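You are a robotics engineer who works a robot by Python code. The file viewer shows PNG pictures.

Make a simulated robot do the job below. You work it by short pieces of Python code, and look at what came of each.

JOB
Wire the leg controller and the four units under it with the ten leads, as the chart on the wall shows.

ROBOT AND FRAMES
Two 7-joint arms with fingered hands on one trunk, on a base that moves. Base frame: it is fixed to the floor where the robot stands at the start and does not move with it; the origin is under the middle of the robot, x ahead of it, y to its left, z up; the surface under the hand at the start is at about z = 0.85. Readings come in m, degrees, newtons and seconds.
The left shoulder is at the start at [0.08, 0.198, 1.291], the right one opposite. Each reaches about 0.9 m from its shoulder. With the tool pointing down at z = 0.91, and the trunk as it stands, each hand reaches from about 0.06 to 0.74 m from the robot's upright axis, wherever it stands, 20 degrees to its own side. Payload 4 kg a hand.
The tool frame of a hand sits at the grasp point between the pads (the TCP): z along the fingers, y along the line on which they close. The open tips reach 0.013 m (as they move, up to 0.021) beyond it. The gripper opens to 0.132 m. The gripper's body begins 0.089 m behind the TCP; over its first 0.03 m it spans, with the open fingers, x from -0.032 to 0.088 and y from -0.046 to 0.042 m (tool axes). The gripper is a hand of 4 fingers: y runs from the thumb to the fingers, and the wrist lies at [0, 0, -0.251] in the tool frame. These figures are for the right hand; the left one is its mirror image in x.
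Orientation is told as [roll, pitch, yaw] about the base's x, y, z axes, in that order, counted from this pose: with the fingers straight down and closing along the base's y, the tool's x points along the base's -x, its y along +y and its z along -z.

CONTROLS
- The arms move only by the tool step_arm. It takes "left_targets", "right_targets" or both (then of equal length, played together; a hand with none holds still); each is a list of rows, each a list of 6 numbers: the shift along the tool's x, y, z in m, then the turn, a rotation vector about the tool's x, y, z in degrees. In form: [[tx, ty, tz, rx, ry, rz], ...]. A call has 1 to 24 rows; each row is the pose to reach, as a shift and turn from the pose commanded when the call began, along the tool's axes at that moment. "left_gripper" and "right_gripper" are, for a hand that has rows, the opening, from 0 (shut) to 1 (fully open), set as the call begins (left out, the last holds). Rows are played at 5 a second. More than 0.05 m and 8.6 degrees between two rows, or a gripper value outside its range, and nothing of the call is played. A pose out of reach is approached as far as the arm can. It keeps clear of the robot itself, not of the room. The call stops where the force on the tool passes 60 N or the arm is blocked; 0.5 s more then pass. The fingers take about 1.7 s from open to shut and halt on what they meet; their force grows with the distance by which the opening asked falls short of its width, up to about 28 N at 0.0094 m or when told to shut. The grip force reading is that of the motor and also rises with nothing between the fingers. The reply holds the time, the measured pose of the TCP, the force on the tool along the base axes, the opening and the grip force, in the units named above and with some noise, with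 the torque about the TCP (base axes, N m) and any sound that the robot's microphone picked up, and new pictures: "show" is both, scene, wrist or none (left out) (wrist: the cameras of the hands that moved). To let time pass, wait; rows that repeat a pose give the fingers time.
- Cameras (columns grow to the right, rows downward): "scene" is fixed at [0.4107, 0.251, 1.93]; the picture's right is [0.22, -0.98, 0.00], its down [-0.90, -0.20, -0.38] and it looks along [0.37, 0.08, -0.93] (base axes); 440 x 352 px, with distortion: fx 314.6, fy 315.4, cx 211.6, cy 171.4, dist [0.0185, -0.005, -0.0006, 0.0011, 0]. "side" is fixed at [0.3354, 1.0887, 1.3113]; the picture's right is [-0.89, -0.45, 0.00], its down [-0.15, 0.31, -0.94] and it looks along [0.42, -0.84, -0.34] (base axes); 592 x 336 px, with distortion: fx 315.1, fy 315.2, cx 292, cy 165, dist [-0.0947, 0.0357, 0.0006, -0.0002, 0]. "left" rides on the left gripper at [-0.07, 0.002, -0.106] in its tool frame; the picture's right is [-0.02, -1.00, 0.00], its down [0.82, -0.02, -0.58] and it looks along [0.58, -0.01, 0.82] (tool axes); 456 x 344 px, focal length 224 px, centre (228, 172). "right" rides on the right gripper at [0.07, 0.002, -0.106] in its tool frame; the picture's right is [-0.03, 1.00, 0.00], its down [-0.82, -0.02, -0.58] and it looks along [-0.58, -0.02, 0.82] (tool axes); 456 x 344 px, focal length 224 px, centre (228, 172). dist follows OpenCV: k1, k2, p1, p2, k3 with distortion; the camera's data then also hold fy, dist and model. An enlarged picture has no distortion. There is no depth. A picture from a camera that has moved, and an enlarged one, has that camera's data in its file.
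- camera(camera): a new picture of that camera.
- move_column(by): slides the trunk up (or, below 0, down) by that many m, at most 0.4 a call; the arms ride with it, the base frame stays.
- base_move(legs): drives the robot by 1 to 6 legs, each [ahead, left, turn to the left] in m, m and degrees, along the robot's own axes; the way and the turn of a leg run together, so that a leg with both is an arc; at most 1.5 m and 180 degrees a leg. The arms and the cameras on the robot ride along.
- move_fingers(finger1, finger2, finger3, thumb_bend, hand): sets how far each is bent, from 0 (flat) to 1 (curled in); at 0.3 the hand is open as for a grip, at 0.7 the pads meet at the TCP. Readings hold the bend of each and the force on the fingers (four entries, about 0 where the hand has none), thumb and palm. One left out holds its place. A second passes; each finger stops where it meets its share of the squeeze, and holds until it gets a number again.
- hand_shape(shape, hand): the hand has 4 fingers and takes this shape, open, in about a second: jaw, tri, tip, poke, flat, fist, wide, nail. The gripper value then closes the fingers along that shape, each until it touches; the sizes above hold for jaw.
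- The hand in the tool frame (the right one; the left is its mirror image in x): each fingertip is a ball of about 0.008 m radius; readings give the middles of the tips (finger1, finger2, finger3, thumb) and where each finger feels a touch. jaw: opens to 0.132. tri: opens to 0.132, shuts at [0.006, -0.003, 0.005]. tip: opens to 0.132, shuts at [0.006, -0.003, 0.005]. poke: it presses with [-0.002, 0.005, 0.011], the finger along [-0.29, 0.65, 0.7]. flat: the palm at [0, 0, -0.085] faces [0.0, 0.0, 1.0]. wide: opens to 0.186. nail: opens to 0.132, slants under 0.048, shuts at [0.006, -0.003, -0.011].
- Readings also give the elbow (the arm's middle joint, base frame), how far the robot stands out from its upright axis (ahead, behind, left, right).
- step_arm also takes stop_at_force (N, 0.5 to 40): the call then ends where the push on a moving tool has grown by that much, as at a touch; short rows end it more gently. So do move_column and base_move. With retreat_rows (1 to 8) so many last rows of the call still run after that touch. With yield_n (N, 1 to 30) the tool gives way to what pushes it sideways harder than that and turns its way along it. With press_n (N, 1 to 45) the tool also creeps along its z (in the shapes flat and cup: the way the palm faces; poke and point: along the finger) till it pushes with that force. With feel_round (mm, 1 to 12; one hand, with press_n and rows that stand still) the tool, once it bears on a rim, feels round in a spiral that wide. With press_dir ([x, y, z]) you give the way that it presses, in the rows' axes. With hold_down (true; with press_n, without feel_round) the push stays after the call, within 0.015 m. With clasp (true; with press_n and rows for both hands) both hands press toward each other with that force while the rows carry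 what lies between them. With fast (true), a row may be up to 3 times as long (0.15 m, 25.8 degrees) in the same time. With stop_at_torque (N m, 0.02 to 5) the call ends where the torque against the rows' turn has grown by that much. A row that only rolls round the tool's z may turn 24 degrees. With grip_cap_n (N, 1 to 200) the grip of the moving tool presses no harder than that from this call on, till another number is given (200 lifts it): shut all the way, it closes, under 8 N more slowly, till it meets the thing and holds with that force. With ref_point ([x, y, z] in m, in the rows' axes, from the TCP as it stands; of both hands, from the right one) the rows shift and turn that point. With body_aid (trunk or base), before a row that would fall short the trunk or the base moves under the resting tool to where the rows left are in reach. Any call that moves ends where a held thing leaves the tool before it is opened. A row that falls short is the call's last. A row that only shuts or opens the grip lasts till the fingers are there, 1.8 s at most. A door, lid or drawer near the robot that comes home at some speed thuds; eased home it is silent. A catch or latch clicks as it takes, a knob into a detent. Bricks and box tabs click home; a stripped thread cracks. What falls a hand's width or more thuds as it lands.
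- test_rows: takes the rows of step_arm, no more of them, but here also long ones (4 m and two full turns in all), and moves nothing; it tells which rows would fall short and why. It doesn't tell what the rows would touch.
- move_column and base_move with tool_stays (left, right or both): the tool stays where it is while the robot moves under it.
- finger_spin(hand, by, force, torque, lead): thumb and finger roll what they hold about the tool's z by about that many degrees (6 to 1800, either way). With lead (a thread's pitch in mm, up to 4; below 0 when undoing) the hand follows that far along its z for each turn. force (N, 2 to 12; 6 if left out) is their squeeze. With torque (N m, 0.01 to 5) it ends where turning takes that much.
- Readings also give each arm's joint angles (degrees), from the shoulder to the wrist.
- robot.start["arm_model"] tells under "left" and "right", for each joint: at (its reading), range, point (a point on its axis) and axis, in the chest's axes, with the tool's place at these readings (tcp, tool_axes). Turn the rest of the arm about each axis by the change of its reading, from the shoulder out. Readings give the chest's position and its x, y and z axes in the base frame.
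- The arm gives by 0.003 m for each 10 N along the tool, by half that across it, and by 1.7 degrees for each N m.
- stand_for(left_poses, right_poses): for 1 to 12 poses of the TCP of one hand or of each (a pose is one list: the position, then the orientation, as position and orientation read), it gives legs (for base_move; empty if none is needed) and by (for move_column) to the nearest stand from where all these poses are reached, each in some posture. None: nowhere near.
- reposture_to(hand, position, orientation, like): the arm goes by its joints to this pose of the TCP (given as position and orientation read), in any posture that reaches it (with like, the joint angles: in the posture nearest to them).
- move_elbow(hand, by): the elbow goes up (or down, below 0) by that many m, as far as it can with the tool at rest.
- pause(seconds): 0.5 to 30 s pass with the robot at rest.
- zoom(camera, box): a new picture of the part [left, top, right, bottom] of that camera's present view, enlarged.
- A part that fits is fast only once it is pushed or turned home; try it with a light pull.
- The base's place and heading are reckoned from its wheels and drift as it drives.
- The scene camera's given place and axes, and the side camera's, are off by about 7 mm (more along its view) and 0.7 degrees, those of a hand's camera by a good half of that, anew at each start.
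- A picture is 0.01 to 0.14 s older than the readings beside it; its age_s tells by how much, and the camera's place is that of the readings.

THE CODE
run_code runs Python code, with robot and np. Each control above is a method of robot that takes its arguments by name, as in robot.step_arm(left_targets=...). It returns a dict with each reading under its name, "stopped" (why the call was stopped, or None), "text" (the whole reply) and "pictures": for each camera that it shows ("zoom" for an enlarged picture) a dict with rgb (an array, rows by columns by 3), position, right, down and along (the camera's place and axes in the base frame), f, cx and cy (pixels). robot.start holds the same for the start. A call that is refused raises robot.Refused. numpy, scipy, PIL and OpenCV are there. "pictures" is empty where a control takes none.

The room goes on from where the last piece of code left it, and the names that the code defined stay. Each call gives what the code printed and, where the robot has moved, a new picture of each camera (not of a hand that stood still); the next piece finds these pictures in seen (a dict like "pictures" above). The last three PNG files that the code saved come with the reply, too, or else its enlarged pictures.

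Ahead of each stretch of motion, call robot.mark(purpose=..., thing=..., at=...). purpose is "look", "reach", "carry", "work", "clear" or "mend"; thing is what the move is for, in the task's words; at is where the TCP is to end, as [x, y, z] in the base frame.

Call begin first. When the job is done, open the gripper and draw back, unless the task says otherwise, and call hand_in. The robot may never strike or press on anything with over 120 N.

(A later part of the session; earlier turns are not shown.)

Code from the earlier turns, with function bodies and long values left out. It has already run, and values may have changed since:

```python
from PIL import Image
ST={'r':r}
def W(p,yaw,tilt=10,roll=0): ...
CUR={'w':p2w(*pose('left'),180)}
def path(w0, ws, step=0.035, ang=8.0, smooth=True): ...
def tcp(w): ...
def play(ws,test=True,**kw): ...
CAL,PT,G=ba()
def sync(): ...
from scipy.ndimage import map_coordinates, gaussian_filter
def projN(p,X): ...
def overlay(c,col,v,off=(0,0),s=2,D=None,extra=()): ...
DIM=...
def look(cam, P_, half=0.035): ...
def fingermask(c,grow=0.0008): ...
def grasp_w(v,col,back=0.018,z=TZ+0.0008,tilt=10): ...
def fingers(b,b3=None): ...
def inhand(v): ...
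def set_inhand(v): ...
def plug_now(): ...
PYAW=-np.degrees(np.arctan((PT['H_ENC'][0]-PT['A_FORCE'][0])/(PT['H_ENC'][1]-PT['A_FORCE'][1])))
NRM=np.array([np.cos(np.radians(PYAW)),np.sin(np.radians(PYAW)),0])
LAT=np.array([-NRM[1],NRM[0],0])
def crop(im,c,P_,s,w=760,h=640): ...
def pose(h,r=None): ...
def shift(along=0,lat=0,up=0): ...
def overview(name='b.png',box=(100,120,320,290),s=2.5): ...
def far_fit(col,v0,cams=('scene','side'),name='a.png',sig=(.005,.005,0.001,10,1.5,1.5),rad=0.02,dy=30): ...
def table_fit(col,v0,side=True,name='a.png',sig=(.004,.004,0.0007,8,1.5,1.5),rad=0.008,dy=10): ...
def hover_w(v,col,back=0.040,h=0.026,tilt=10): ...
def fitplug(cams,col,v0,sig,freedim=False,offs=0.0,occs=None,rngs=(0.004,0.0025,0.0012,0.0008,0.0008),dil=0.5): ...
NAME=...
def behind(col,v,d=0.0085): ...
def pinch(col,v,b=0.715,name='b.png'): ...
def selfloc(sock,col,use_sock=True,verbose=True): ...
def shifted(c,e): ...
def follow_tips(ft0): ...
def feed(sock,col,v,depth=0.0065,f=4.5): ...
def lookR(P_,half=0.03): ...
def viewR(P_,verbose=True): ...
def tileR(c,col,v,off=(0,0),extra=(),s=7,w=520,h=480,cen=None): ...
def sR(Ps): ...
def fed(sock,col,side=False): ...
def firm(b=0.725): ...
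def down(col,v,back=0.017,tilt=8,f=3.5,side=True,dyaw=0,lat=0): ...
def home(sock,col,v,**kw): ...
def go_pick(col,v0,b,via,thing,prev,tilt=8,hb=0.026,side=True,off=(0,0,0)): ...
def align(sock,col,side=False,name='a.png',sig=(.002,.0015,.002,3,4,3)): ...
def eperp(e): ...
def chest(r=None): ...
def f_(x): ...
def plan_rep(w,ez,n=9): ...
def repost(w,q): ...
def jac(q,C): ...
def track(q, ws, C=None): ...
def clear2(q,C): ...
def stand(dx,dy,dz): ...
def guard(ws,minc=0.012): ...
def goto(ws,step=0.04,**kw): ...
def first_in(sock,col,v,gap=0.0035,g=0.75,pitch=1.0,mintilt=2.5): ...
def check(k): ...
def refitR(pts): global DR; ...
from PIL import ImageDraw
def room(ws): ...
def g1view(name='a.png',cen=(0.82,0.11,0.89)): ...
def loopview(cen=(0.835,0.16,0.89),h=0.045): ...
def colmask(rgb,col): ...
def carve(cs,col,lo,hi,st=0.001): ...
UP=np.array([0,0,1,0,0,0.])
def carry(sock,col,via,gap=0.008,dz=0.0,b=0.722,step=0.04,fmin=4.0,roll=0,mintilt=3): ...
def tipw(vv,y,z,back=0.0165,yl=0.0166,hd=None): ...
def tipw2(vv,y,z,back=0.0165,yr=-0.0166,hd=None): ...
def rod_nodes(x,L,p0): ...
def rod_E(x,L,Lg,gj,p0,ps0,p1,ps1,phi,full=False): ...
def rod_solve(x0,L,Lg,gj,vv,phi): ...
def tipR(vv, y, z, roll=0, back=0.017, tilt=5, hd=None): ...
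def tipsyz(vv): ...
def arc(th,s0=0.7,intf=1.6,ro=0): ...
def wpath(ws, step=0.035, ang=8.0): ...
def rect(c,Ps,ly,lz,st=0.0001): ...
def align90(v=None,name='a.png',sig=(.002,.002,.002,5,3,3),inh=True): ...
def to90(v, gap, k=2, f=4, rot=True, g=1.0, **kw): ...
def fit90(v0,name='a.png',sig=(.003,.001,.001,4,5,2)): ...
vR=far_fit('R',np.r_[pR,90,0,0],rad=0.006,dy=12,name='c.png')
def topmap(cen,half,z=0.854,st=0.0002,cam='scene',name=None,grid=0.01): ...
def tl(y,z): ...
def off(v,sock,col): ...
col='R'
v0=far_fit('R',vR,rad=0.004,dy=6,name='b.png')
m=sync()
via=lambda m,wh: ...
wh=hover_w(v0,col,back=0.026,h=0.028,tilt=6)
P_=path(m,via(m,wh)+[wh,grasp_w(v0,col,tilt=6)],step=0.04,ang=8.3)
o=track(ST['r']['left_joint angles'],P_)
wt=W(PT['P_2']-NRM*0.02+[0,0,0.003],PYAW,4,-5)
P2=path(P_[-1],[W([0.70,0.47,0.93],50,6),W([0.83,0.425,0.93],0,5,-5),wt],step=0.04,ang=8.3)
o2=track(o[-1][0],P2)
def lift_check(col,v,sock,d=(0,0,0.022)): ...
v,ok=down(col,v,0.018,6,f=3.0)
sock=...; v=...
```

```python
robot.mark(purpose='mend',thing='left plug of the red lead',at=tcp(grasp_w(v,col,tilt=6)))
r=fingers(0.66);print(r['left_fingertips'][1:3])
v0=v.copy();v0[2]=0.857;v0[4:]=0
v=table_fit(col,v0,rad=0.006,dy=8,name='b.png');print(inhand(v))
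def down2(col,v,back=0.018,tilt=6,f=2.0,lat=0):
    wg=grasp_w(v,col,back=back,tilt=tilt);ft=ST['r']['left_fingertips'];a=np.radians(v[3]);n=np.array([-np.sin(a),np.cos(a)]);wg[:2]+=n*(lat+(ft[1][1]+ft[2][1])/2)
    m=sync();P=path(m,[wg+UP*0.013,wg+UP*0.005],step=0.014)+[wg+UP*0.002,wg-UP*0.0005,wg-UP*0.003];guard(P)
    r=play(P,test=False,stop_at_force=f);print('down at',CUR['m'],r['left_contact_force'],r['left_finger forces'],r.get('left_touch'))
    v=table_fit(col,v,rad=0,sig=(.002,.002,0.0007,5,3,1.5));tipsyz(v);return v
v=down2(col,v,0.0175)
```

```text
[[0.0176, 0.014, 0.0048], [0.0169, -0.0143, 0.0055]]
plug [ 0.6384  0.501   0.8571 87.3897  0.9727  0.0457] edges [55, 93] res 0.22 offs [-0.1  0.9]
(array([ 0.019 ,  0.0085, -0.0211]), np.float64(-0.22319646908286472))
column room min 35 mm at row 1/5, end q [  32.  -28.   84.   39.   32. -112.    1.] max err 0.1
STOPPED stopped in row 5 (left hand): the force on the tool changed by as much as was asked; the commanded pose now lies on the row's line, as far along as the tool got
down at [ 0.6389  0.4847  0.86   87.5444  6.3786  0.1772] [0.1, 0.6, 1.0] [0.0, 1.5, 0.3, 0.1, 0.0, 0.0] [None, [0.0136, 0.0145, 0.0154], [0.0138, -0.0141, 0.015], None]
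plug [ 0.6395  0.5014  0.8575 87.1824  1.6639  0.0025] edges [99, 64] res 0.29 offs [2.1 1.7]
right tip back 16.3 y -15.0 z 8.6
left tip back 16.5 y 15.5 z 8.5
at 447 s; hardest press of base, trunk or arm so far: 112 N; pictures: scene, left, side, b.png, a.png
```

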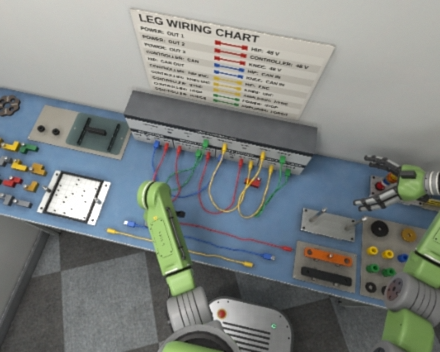

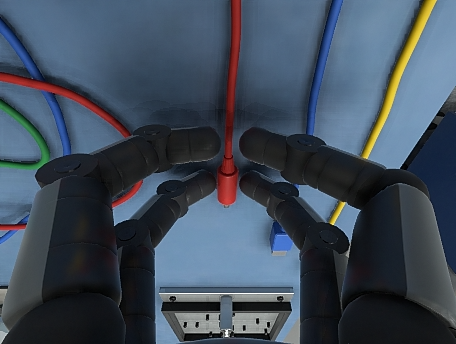

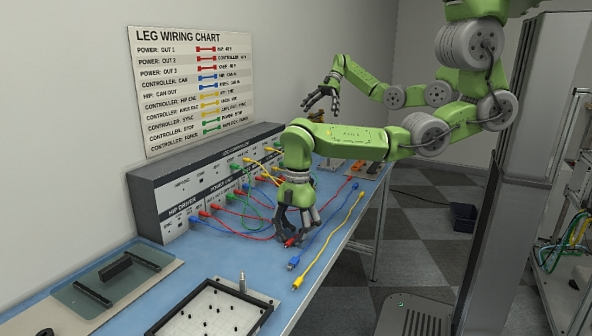

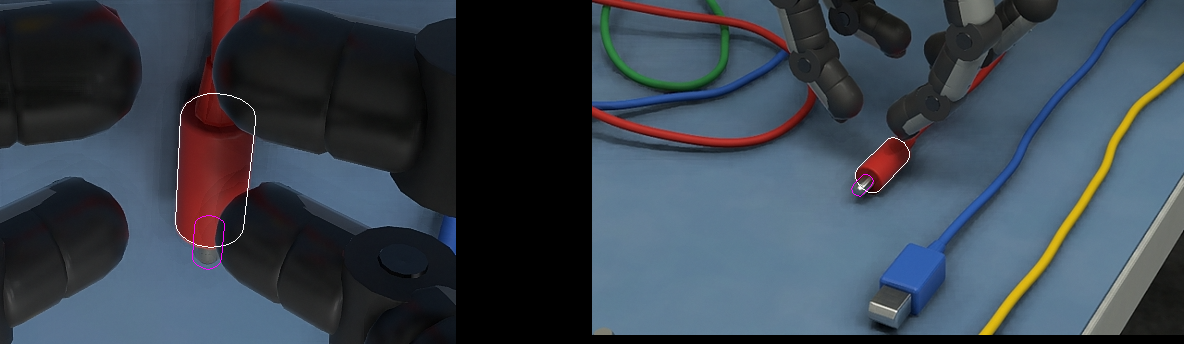

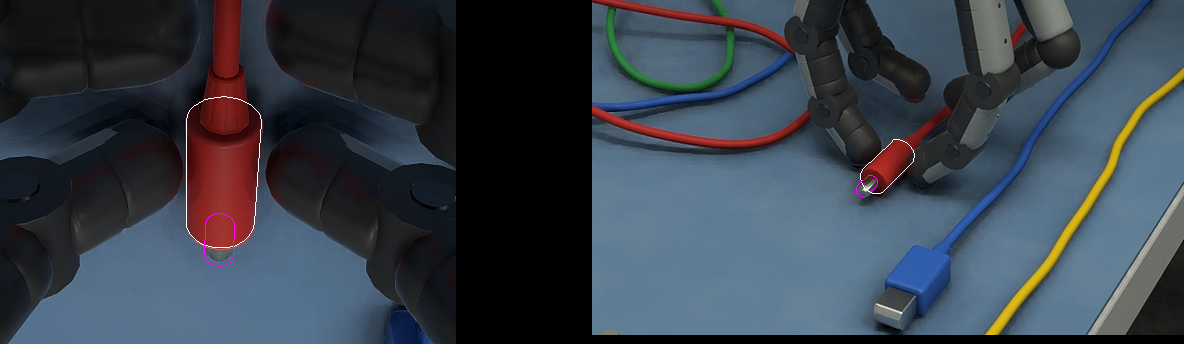

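```python
def pinch_even(col,v,b=0.718):
    v=pinch(col,v,b);r=ST['r'];ft=r['left_fingertips'];ff=r['left_finger forces'];print(r.get('left_touch'))
    return v,abs(ft[1][1]+ft[2][1])<0.0042 and abs(ff[1]-ff[2])<2.5 and min(ff[1:3])>3.5
v,ok=pinch_even(col,v);print(ok)
if ok: r=lift_check(col,v,sock,(0.008,0,0.02))
```

```text
pinch [0.0, 8.3, 4.8, 0.0, 0.1, 0.0] [[0.0181, 0.0119, 0.0066], [0.0177, -0.0132, 0.0055]] [0.6, 0.6, 4.2]
plug [ 0.6383  0.5011  0.8575 87.2442  1.78   -0.0382] edges [59, 71] res 0.33 offs [0.1 1.1]
inhand (array([ 0.0168,  0.0005, -0.0029]), np.float64(-0.4206531290540738))
[None, [0.0165, 0.0085, 0.0113], [0.0178, -0.0064, 0.0085], None]
False
at 448 s; hardest press of base, trunk or arm so far: 112 N; pictures: scene, side, b.png
```

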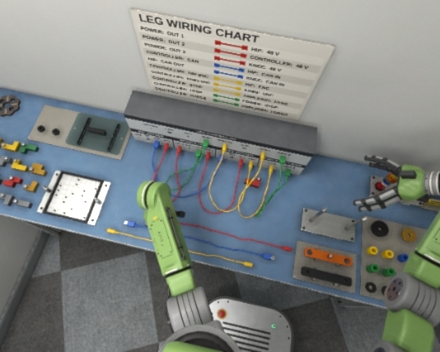

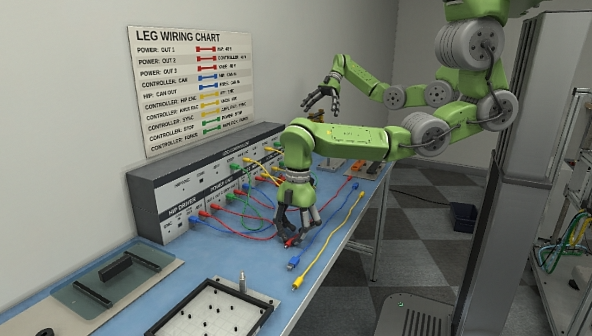

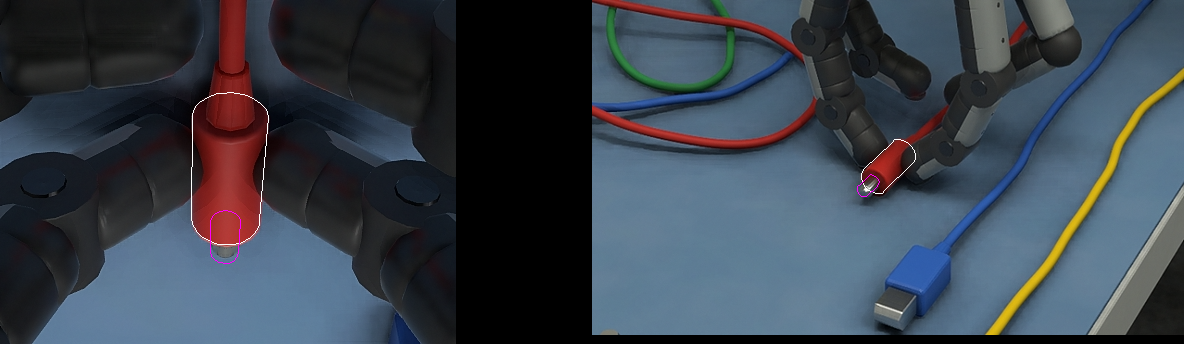

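```python
r=lift_check(col,v,sock,(0.008,0,0.02))
vp=plug_now();x=table_fit(col,vp,rad=0,sig=(.002,.002,0.002,4,5,.01));print(inhand(x))
```

```text
column room min 36 mm at row 1/2, end q [  31.  -26.   86.   38.   34. -116.    4.] max err 0.1
lifted [0.0, -0.9, -1.1] [3.7, 4.2] [[0.0182, 0.0132, 0.0068], [0.0178, -0.0112, 0.0059]] [None, [0.018, 0.007, 0.0092], [0.0183, -0.0045, 0.0072], None]
plug [ 0.6459  0.5021  0.8754 88.4726  2.6108  0.1796] edges [59, 73] res 0.29 offs [-1.4  1.4]
(array([ 0.0175, -0.    , -0.0042]), np.float64(0.7859730094391182))
at 449 s; hardest press of base, trunk or arm so far: 112 N; pictures: scene, left, side, a.png
```

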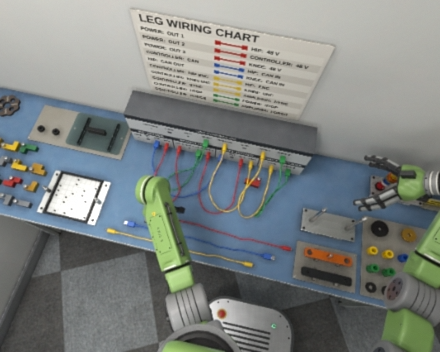

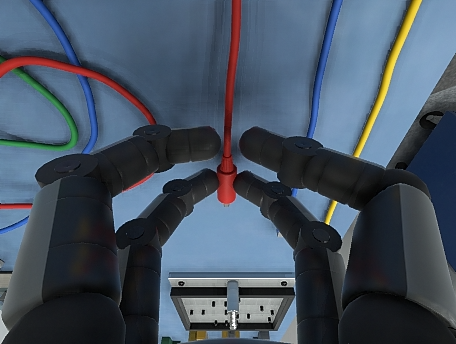

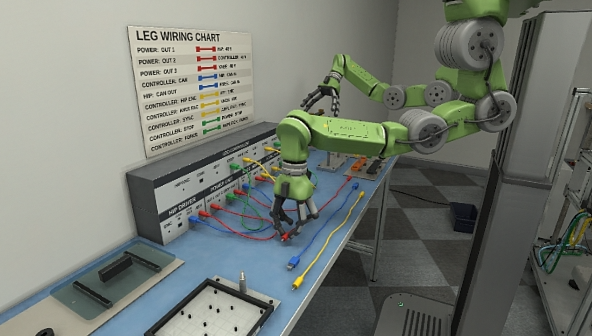

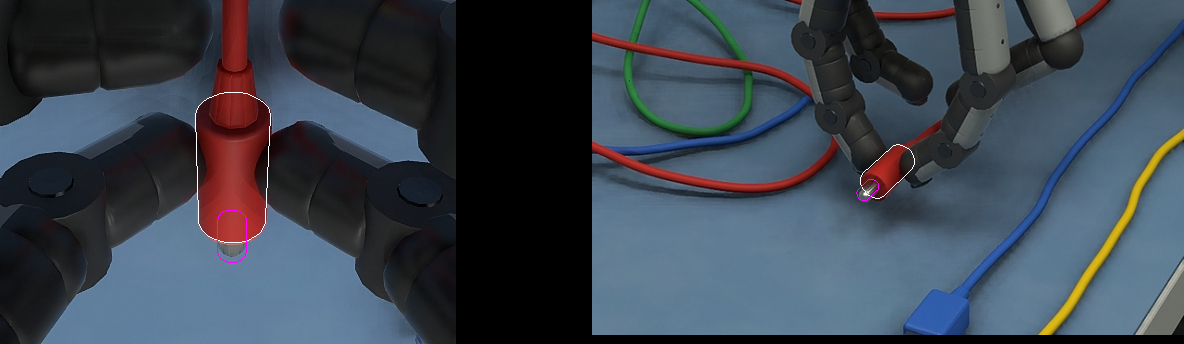

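```python
firm(0.722);print(ST['r'].get('left_touch'))
if min(ST['r']['left_finger forces'][1:3])>3.5:
    vp=plug_now();vp[4]=2;set_inhand(vp)
    v=carry(sock,col,lambda wt:[W([0.69,0.485,0.925],60,6),W([0.78,0.455,0.945],15,6,-3),W([wt[0]-0.018,wt[1]+0.008,0.915],wt[3],wt[4],-5)],gap=0.008,step=0.035,roll=-5,fmin=3.5)
```

```text
firm [7.2, 6.7] [[0.0175, 0.0161, 0.0072], [0.0173, -0.0064, 0.003]]
[None, [0.0187, 0.0109, 0.0078], [0.0181, -0.0011, 0.0057], None]
column room min 42 mm at row 1/12, end q [  22.   36.   35.   19.   40. -107.  -78.] max err 0.1
arrived [0.7, -0.9, -0.6] [0.0, 7.4, 6.6, 0.1, 0.1, 0.0] [[0.0178, 0.0169, 0.0081], [0.0187, -0.0059, 0.003]] [None, [0.0184, 0.0109, 0.008], [0.0183, -0.0009, 0.0064], None] [ 0.8741  0.4252  0.8834 -0.4822  3.8574 -4.9999]
selfloc [-0.12, -0.56, ('sock', np.float64(0.26))] area 1.09 e mm [ 1.5  0.4 -1. ]
no sleeve seen
angles [ 1.8  1.  -4.8] moved in hand [ 2.1  1.9 -2.6] [ 2.9  0.7 -0. ] [41, 16] 0.39 offs [ 1.   3.3  0.  -0. ] [ 1.1  -0.26]
TIP from socket mm: along -8.1 lateral -0.1 up -3.0
at 453 s; hardest press of base, trunk or arm so far: 112 N; pictures: scene, left, side, a.png
```

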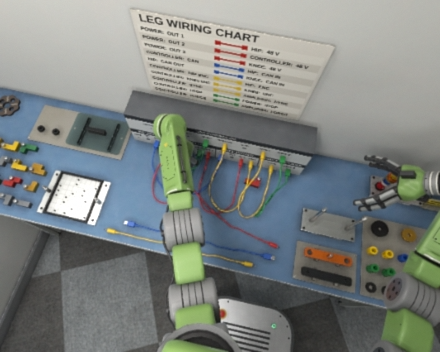

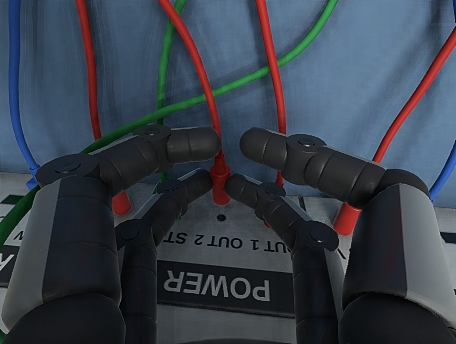

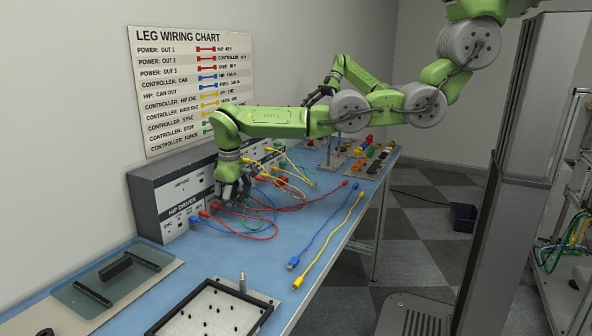

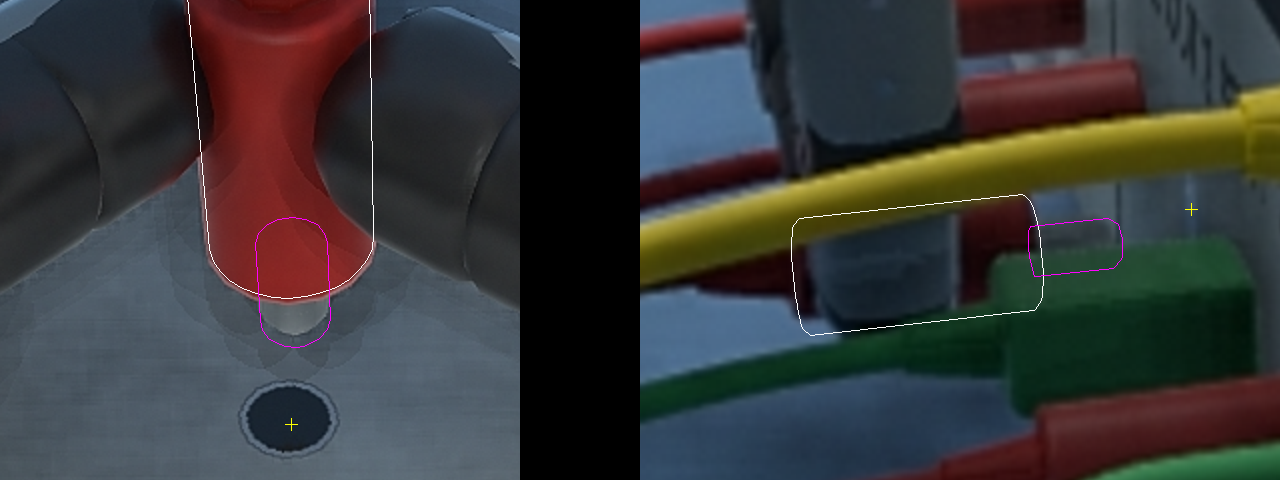

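```python
first_in(sock,col,v,g=0.9)
v,S=align(sock,col);print(ST['r']['left_finger forces'],ST['r']['left_fingertips'][1:3])
c=viewR(PT[sock]);tileR(c,col,v+np.r_[0,0,1,0,0,0],s=sR(PT[sock]),w=900,h=480,cen=v[:3]-NRM*0.012).save('b.png')
```

```text
asked [4.8 1.4 2.7] [-2.7  0.   0. ] [-0.3, 0.2, -0.1] [None, [0.0174, 0.0111, 0.0088], [0.0176, -0.0011, 0.006], None]
selfloc [-0.1, -0.58, ('sock', np.float64(0.98))] area 0.81 e mm [ 2.8  0.7 -1.6]
no sleeve seen
angles [-0.6  4.  -5. ] moved in hand [0.2 0.3 1. ] [ 0.5  3.1 -0. ] [54, 8] 0.32 offs [ 0.1 -0.2 -0.   0. ] [0.75 0.02]
TIP from socket mm: along -3.7 lateral 0.9 up 2.6
[0.1, 7.3, 6.6, 0.0, 0.0, 0.1] [[0.0178, 0.0169, 0.0081], [0.0187, -0.0059, 0.003]]
right view: shift px [0.6 0.5] n 3031 corr 0.94
at 454 s; hardest press of base, trunk or arm so far: 112 N; pictures: scene, left, side, a.png, b.png
```

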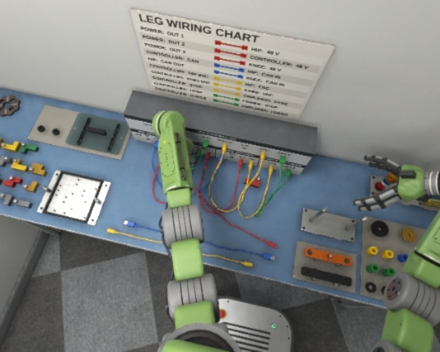

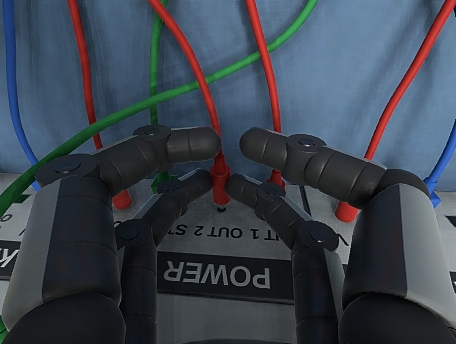

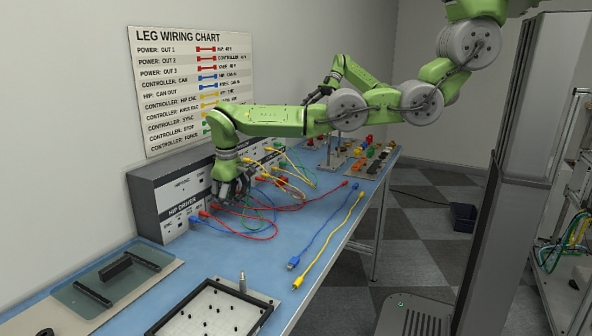

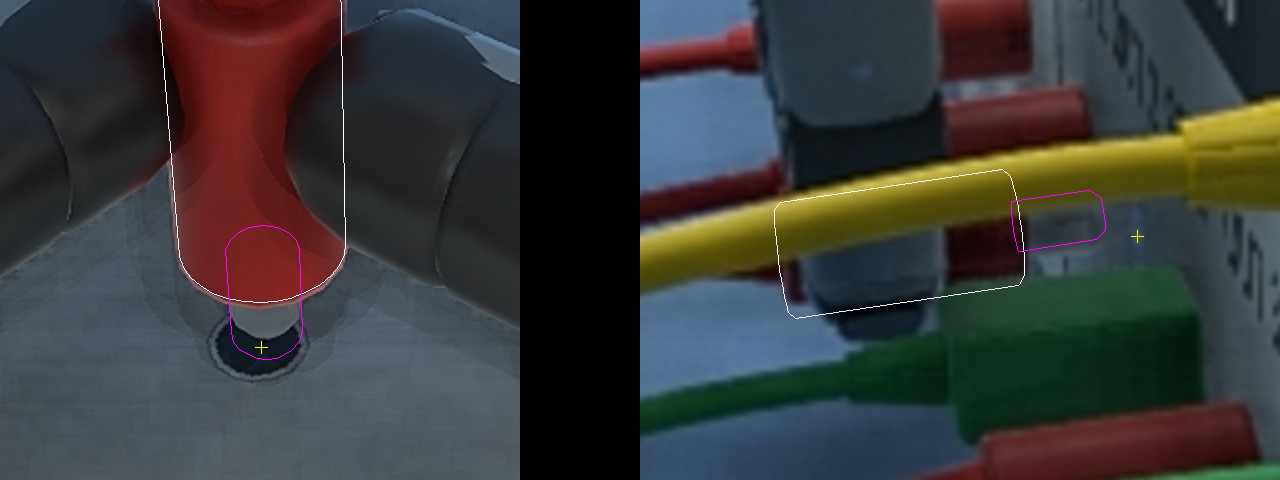

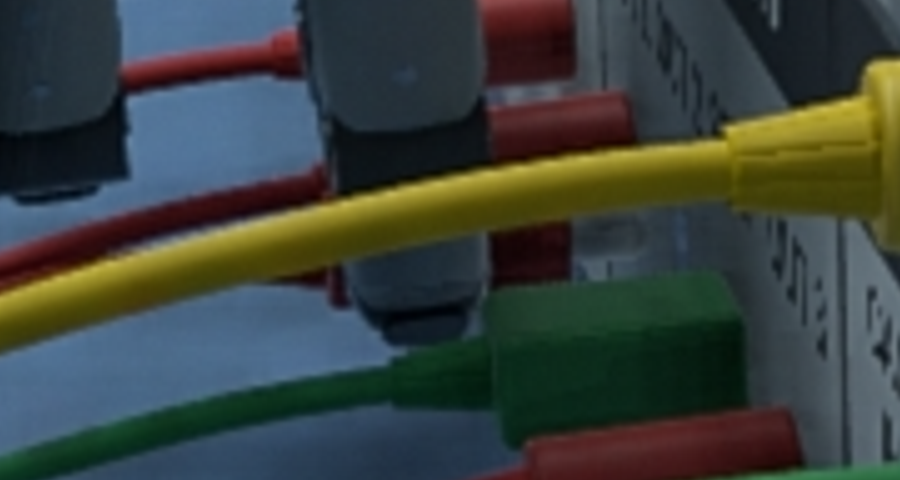

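```python
Ps=PT[sock];c1=viewR(Ps,False);acc=np.mean([lookR(Ps)['rgb'].astype(float) for _ in range(6)],0)
def xzmap(c,img,Ps,lat=0,xr=(-0.04,0.006),zr=(-0.012,0.012),st=0.00004,gain=2.2):
    A,B=np.meshgrid(np.arange(*xr,st),np.arange(zr[1],zr[0],-st));G=Ps+A[...,None]*NRM+B[...,None]*np.array([0,0,1.])+LAT*lat;uv=projN(c,G.reshape(-1,3))
    I=np.stack([map_coordinates(img[...,k],[uv[:,1],uv[:,0]],order=3,mode='nearest').reshape(A.shape) for k in range(3)],-1);im=Image.fromarray(np.clip(I*gain,0,255).astype(np.uint8));d=ImageDraw.Draw(im)
    for gx in np.arange(np.ceil(xr[0]*500)/500,xr[1],0.002):
        for gz in np.arange(-0.01,0.0101,0.002):
            a,b=(gx-xr[0])/st,(zr[1]-gz)/st;k=2 if abs(gz)<1e-6 or abs(gx)<1e-6 else 1;d.ellipse([a-k,b-k,a+k,b+k],fill='white')
        d.text(((gx-xr[0])/st-8,2),'%d'%round(gx*1e3),fill='white')
    return im
xzmap(c1,acc,Ps,lat=0.0009).save('a.png')
cS=look('side',Ps,0.02);o=overlay(cS,col,v,(0,0),2,extra=[(Ps,'yellow')]);o.save('b.png')
```

```text
at 454 s; hardest press of base, trunk or arm so far: 112 N; pictures: a.png, b.png
```

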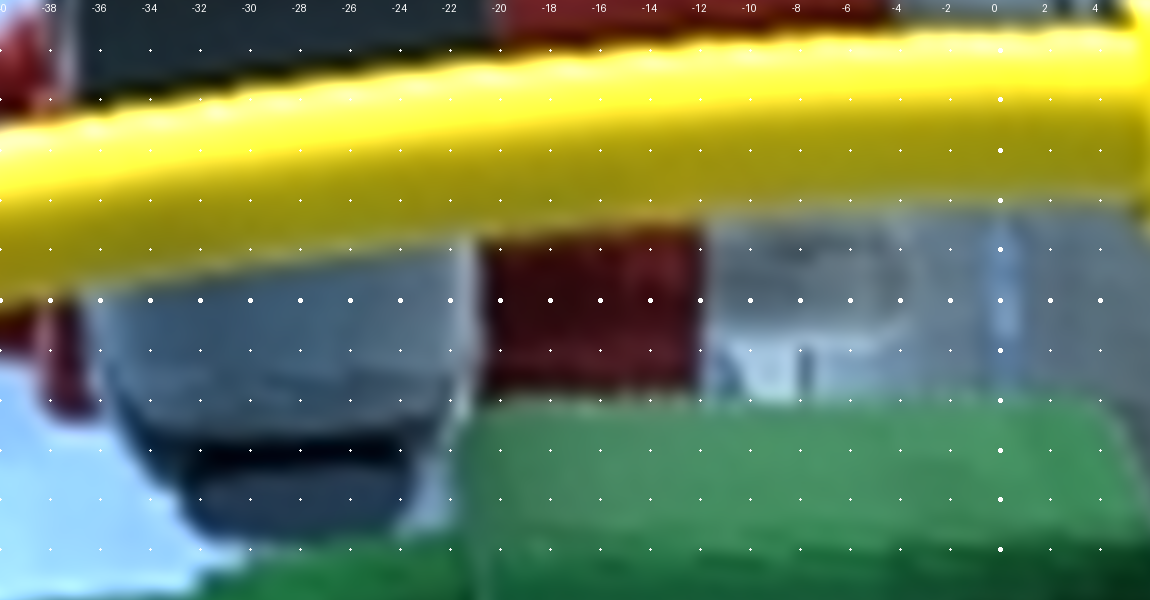

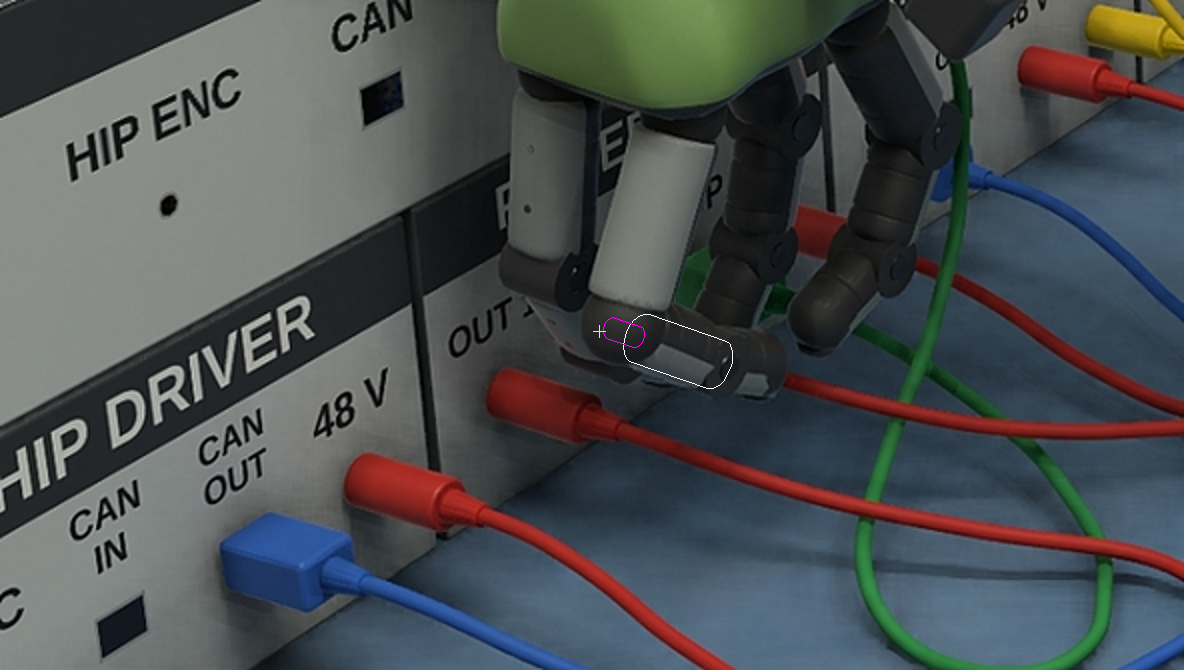

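```python
v=np.r_[Ps-NRM*0.0129+LAT*0.0009+[0,0,0.0015],-0.6,0,-5];set_inhand(v+np.r_[CUR['e'],0,0,0])
feed(sock,col,v,0.005,3.2)
v=fed(sock,col)
def xz(sock,lat=0,name='b.png',gain=2.2,xr=(-0.046,0.006)):
    Ps=PT[sock];c1=viewR(Ps,False);acc=np.mean([lookR(Ps)['rgb'].astype(float) for _ in range(4)],0);xzmap(c1,acc,Ps,lat,xr=xr,st=0.00005,gain=gain).save(name)
xz(sock)
```

```text
STOPPED stopped in row 3 (left hand): the force on the tool changed by as much as was asked; the commanded pose now lies on the row's line, as far along as the tool got
feed [-1.8, 0.4, 0.5] [7.4, 7.0] moved [ 5.2  0.7 -2. ] asked [ 8.4 -1.1 -1.5]
no sleeve seen
FRONT from socket mm: along -3.9 lateral 2.1 up -2.6 [ 0.9  9.6 -4.9] [55, 11] 0.34 e [ 1.2 -0.  -1.1] offs [ 0.3  1.   0.  -0.1]
at 455 s; hardest press of base, trunk or arm so far: 112 N; pictures: scene, left, side, a.png, b.png
```

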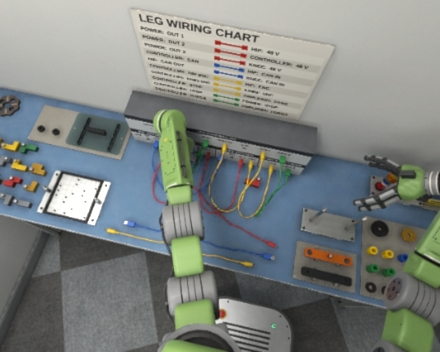

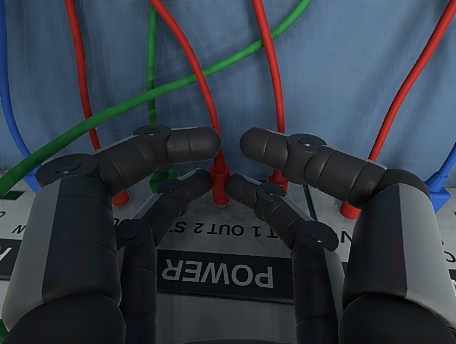

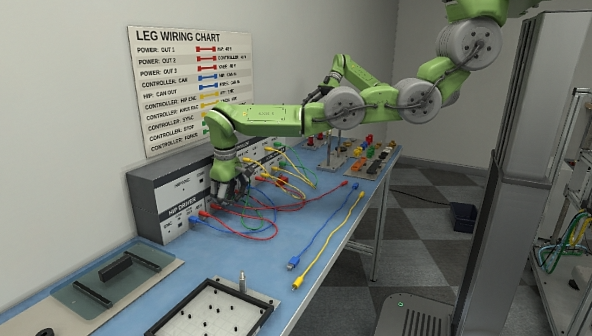

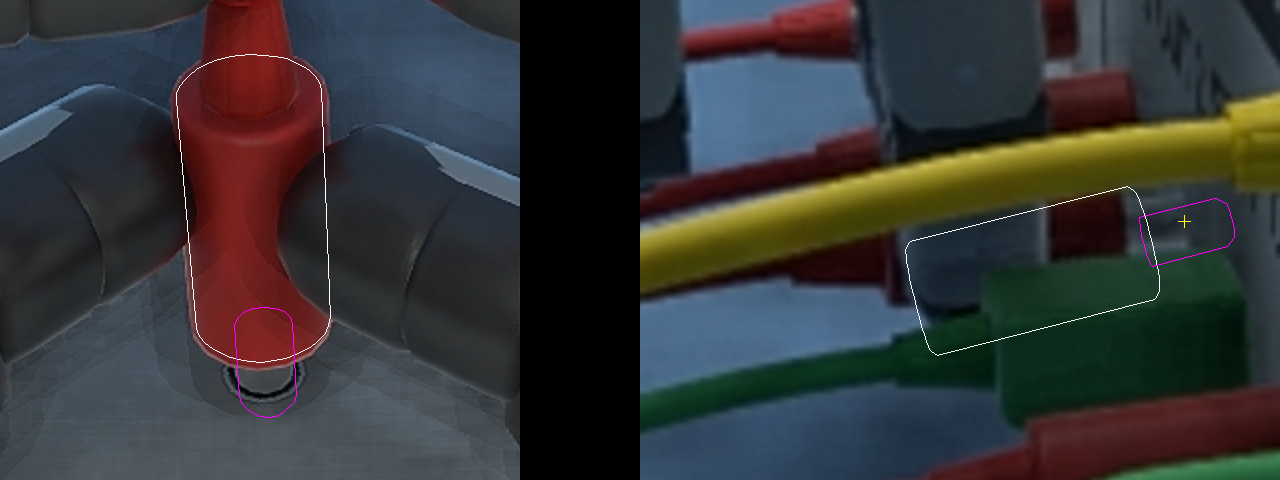

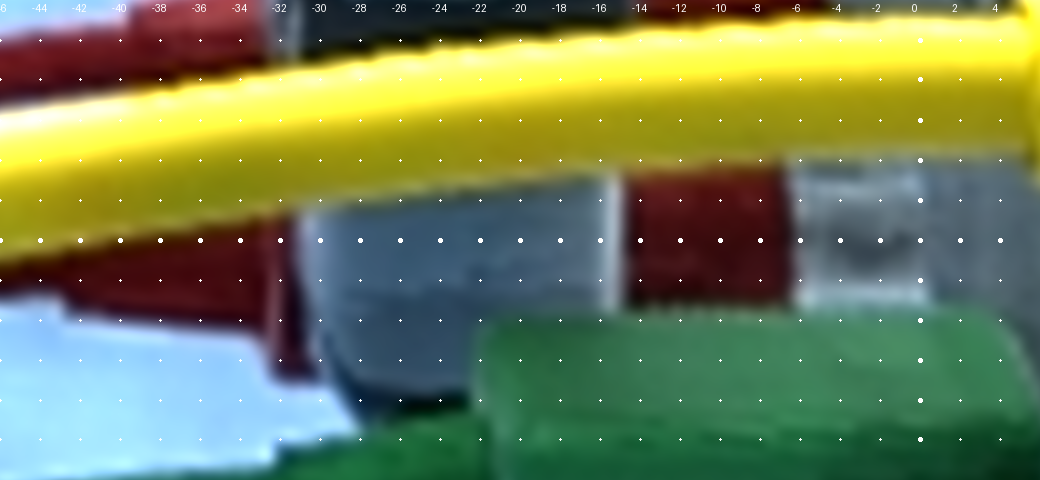

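```python
m=sync();robot.mark(purpose='work',thing='plug into '+NAME[sock],at=tcp(m+shift(0.0025)))
r=play([m+shift(0.001,0.0003,0.0003),m+shift(0.003,0.0003,0.0005)],test=False,stop_at_force=3.2);print('more',r['left_contact_force'],r['left_finger forces'][1:3],r.get('left_touch'),((CUR['m']-m)[:3]*1e3).round(1))
xz(sock)
def seatL(sock,col,along,pitch=1,name='a.png',spitch=1.5):
    # left camera only; depth and pitch as read from the right camera
    e=selfloc(sock,col,False,False);v=np.r_[PT[sock]-NRM*along+[0,0,-along*np.radians(pitch)*0.5],PYAW,pitch,0];c0=look('left',v[:3]-NRM*0.01,0.03);cs=[shifted(c0,e)]
    x,ne,me=fitplug(cs,col,v,(.0002,.002,.0002,5,spitch,3 if DIM[col]['box'] else .01),False,[8.0],occs=[fingermask(c0)],rngs=(0.004,0.0025,0.0015,0.001,0.001));d=x[:3]-PT[sock];CUR['e']=e
    print('FRONT along %.1f lateral %.1f up %.1f'%(d@NRM*1e3,d@LAT*1e3,d[2]*1e3),x[3:6].round(1),ne,round(me,2),'e',(e*1e3).round(1),'offs',x[9:].round(1))
    crop(overlay(cs[0],col,x[:6],x[9:11],s=2,extra=[(PT[sock],'yellow')]),cs[0],v[:3]-NRM*0.01,2,520,480).save(name);return x[:6]
v=seatL(sock,col,0.0055)
```

```text
STOPPED stopped in row 2 (left hand): the force on the tool changed by as much as was asked; the commanded pose now lies on the row's line, as far along as the tool got
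more [-3.5, 0.0, 0.1] [7.4, 6.9] [None, [0.0178, 0.0116, 0.0083], [0.0188, 0.0004, 0.0052], None] [ 2.  -2.2  0.9]
FRONT along -5.5 lateral 0.3 up -0.0 [ 0.6  2.6 -0. ] [52] 0.4 e [ 2.  -0.  -0.9] offs [ 0.3 -1.4]
at 457 s; hardest press of base, trunk or arm so far: 112 N; pictures: scene, side, b.png, a.png
```

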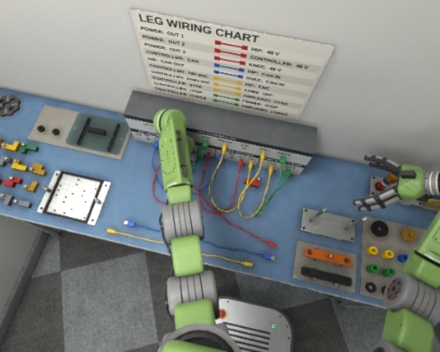

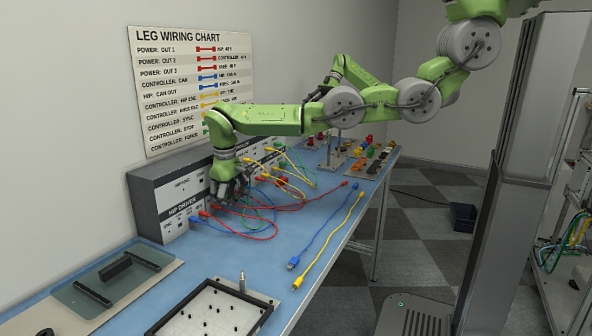

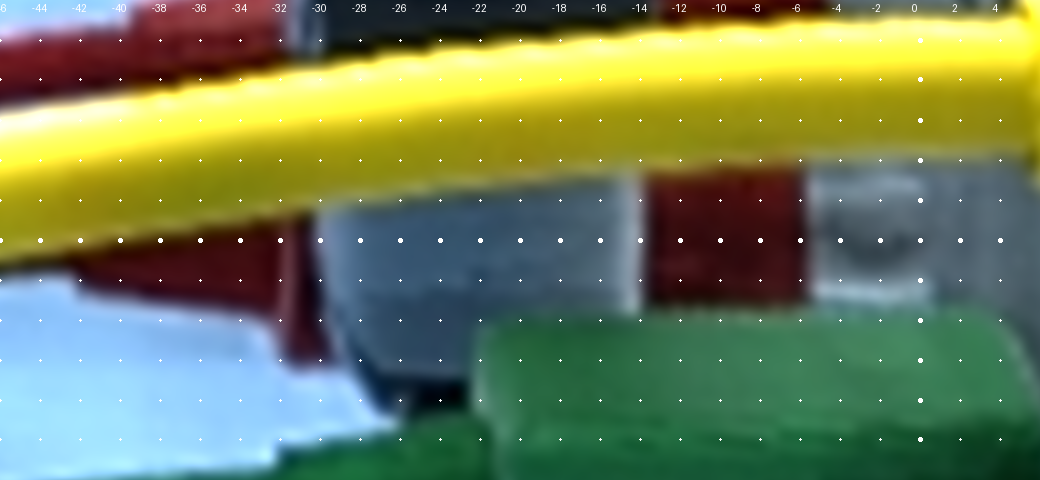

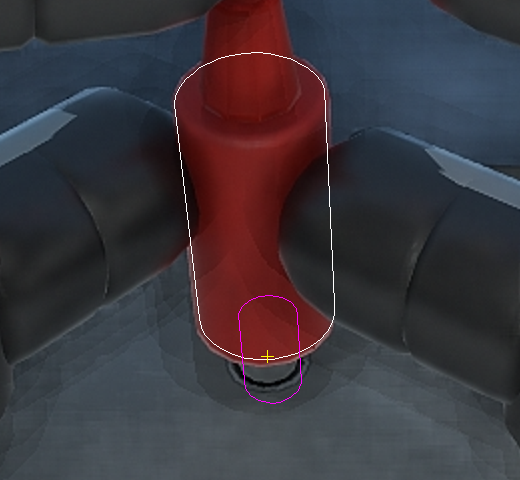

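```python
m=CUR['w'].copy()
r=play([m+shift(0.0008,0.0003,0),m+shift(0.0018,0.0005,0.0002)],test=False,stop_at_force=2.0);print('more',r['left_contact_force'],r['left_finger forces'][1:3],r.get('left_touch'),r['left_fingertips'][1:3],((CUR['m']-m)[:3]*1e3).round(1))
xz(sock);v=seatL(sock,col,0.005)
```

```text
STOPPED stopped in row 2 (left hand): the force on the tool changed by as much as was asked; the commanded pose now lies on the row's line, as far along as the tool got
more [-2.0, -1.2, 0.0] [7.3, 6.5] [None, [0.0179, 0.0122, 0.0078], [0.0182, -0.0003, 0.005], None] [[0.0178, 0.0169, 0.0081], [0.0182, -0.0052, 0.0019]] [-0.7  1.2  0.1]
FRONT along -5.0 lateral 0.9 up -0.0 [0.4 2.5 0. ] [51] 0.38 e [ 1.  -0.  -1.2] offs [ 2.2 -0.9]
at 458 s; hardest press of base, trunk or arm so far: 112 N; pictures: scene, side, b.png, a.png
```

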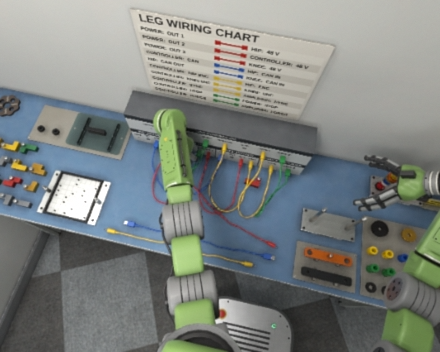

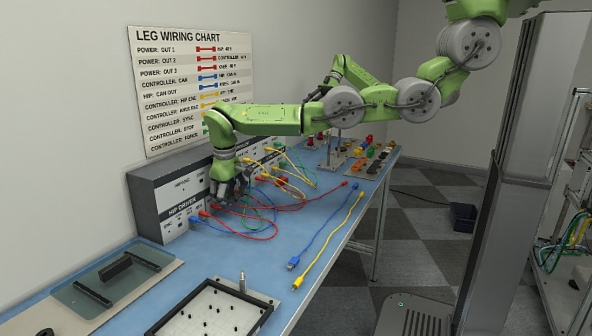

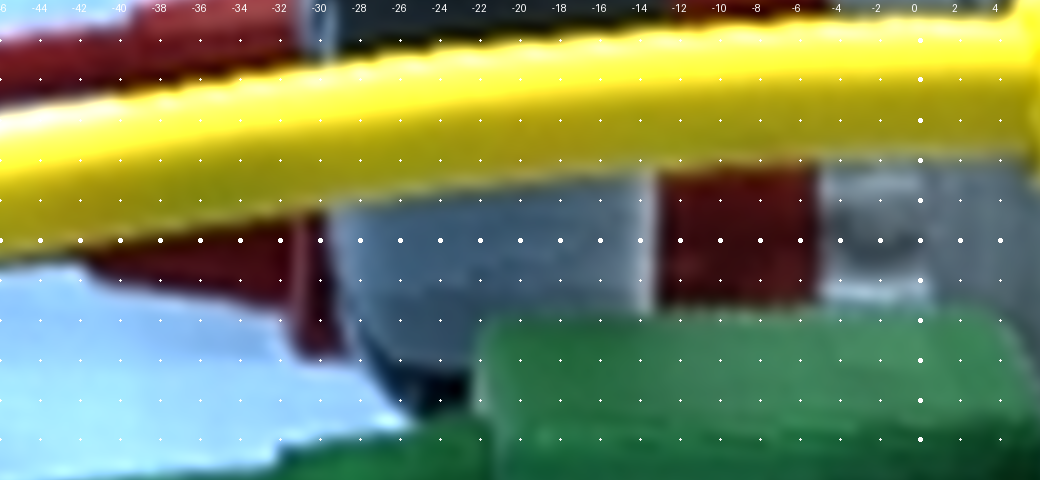

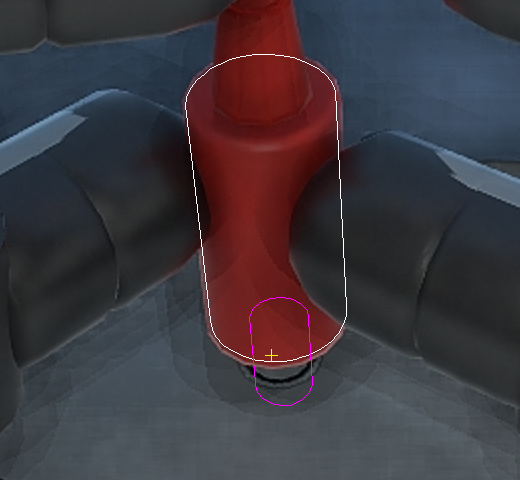

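```python
robot.mark(purpose='work',thing='press plug home in '+NAME[sock],at=tcp(W(PT[sock]-NRM*0.033,PYAW,5)))
r=fingers(0.635,0.648);print(r['left_contact_force'],r['left_finger forces'],r['left_fingertips'][1:3])
xz(sock);v=seatL(sock,col,0.0054,pitch=4,spitch=4)
```

```text
[-1.6, -3.7, 3.9] [0.1, 0.0, 4.5, 0.1, 0.1, 0.0] [[0.0178, 0.0207, 0.0046], [0.0183, -0.0193, 0.006]]
FRONT along -5.4 lateral 0.9 up -0.2 [-4.1  9.4 -0. ] [99] 0.36 e [ 1.3 -0.  -0.8] offs [0.9 0.3]
at 459 s; hardest press of base, trunk or arm so far: 112 N; pictures: scene, side, b.png, a.png
```

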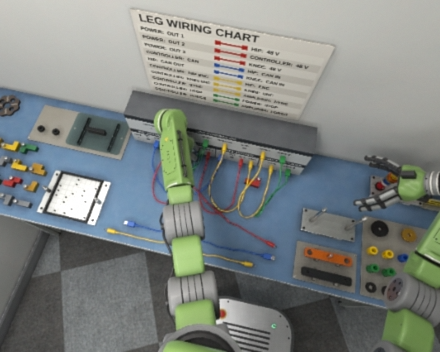

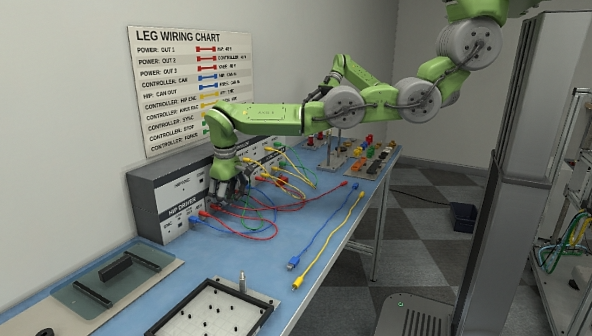

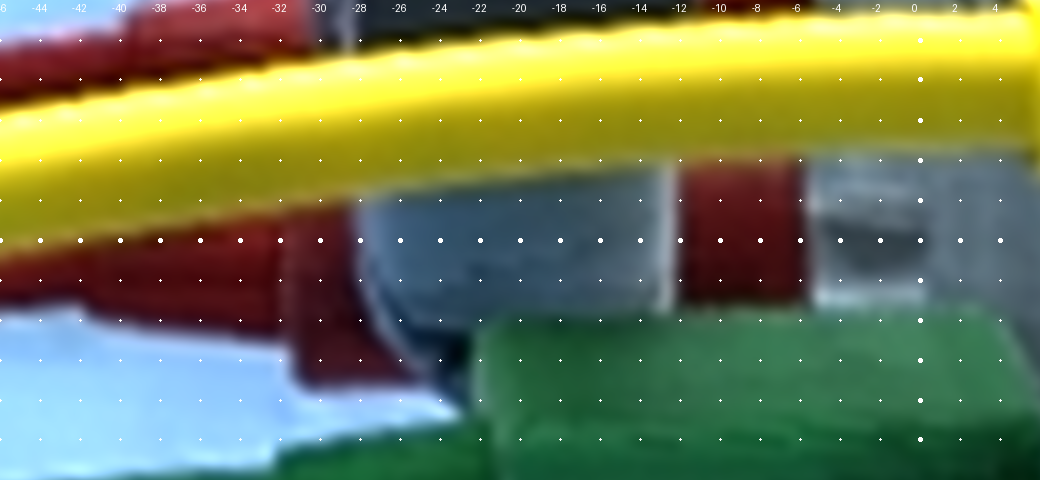

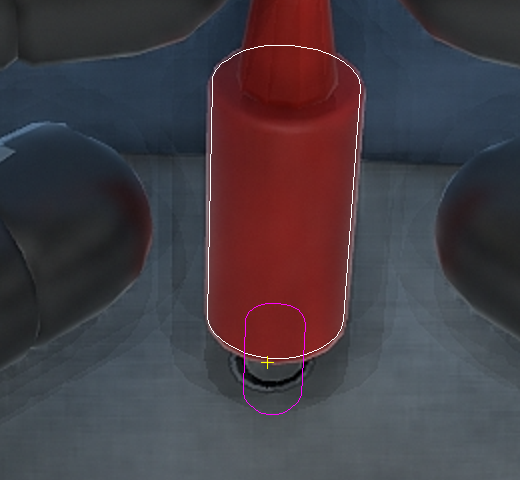

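```python
v=np.r_[Ps-NRM*0.0056+LAT*0.0006+[0,0,-0.0003],-4,3.5,0]
e=eperp(CUR['e']);m=sync();bp=behind(col,v,0.0073);wt=m.copy();wt[:3]=bp+e+[0,0,-0.0011];wt[5]=0;wt[3]=-1.5
r=play([m+(wt-m)*np.r_[0.3,0.9,0.1,0.5,0.5,0.8],m+(wt-m)*np.r_[0.75,1,0.6,1,1,1],wt],test=False);print('err',((CUR['m']-wt)[:3]*1e3).round(1),r['left_contact_force'],r['left_finger forces'])
xz(sock,lat=0.002);v2=seatL(sock,col,0.0056,pitch=3.5,spitch=0.5)
X,R=pose('left');bp=behind(col,v2,0.0073);d=X+R@np.array([0.018,0,0.0036])-eperp(CUR['e'])-bp;print('tips from sleeve point',(d*1e3).round(1))
```

```text
err [ 0.5  1.2 -2.5] [-0.6, -0.1, 0.2] [0.1, 0.1, 0.3, 0.0, 0.1, 0.0]
FRONT along -5.7 lateral 0.9 up -0.1 [-4.4  4.1  0. ] [99] 0.26 e [-0.3  0.  -0.6] offs [2.5 1.4]
tips from sleeve point [ 1.1  0.5 -1.3]
at 460 s; hardest press of base, trunk or arm so far: 112 N; pictures: scene, left, side, b.png, a.png
```

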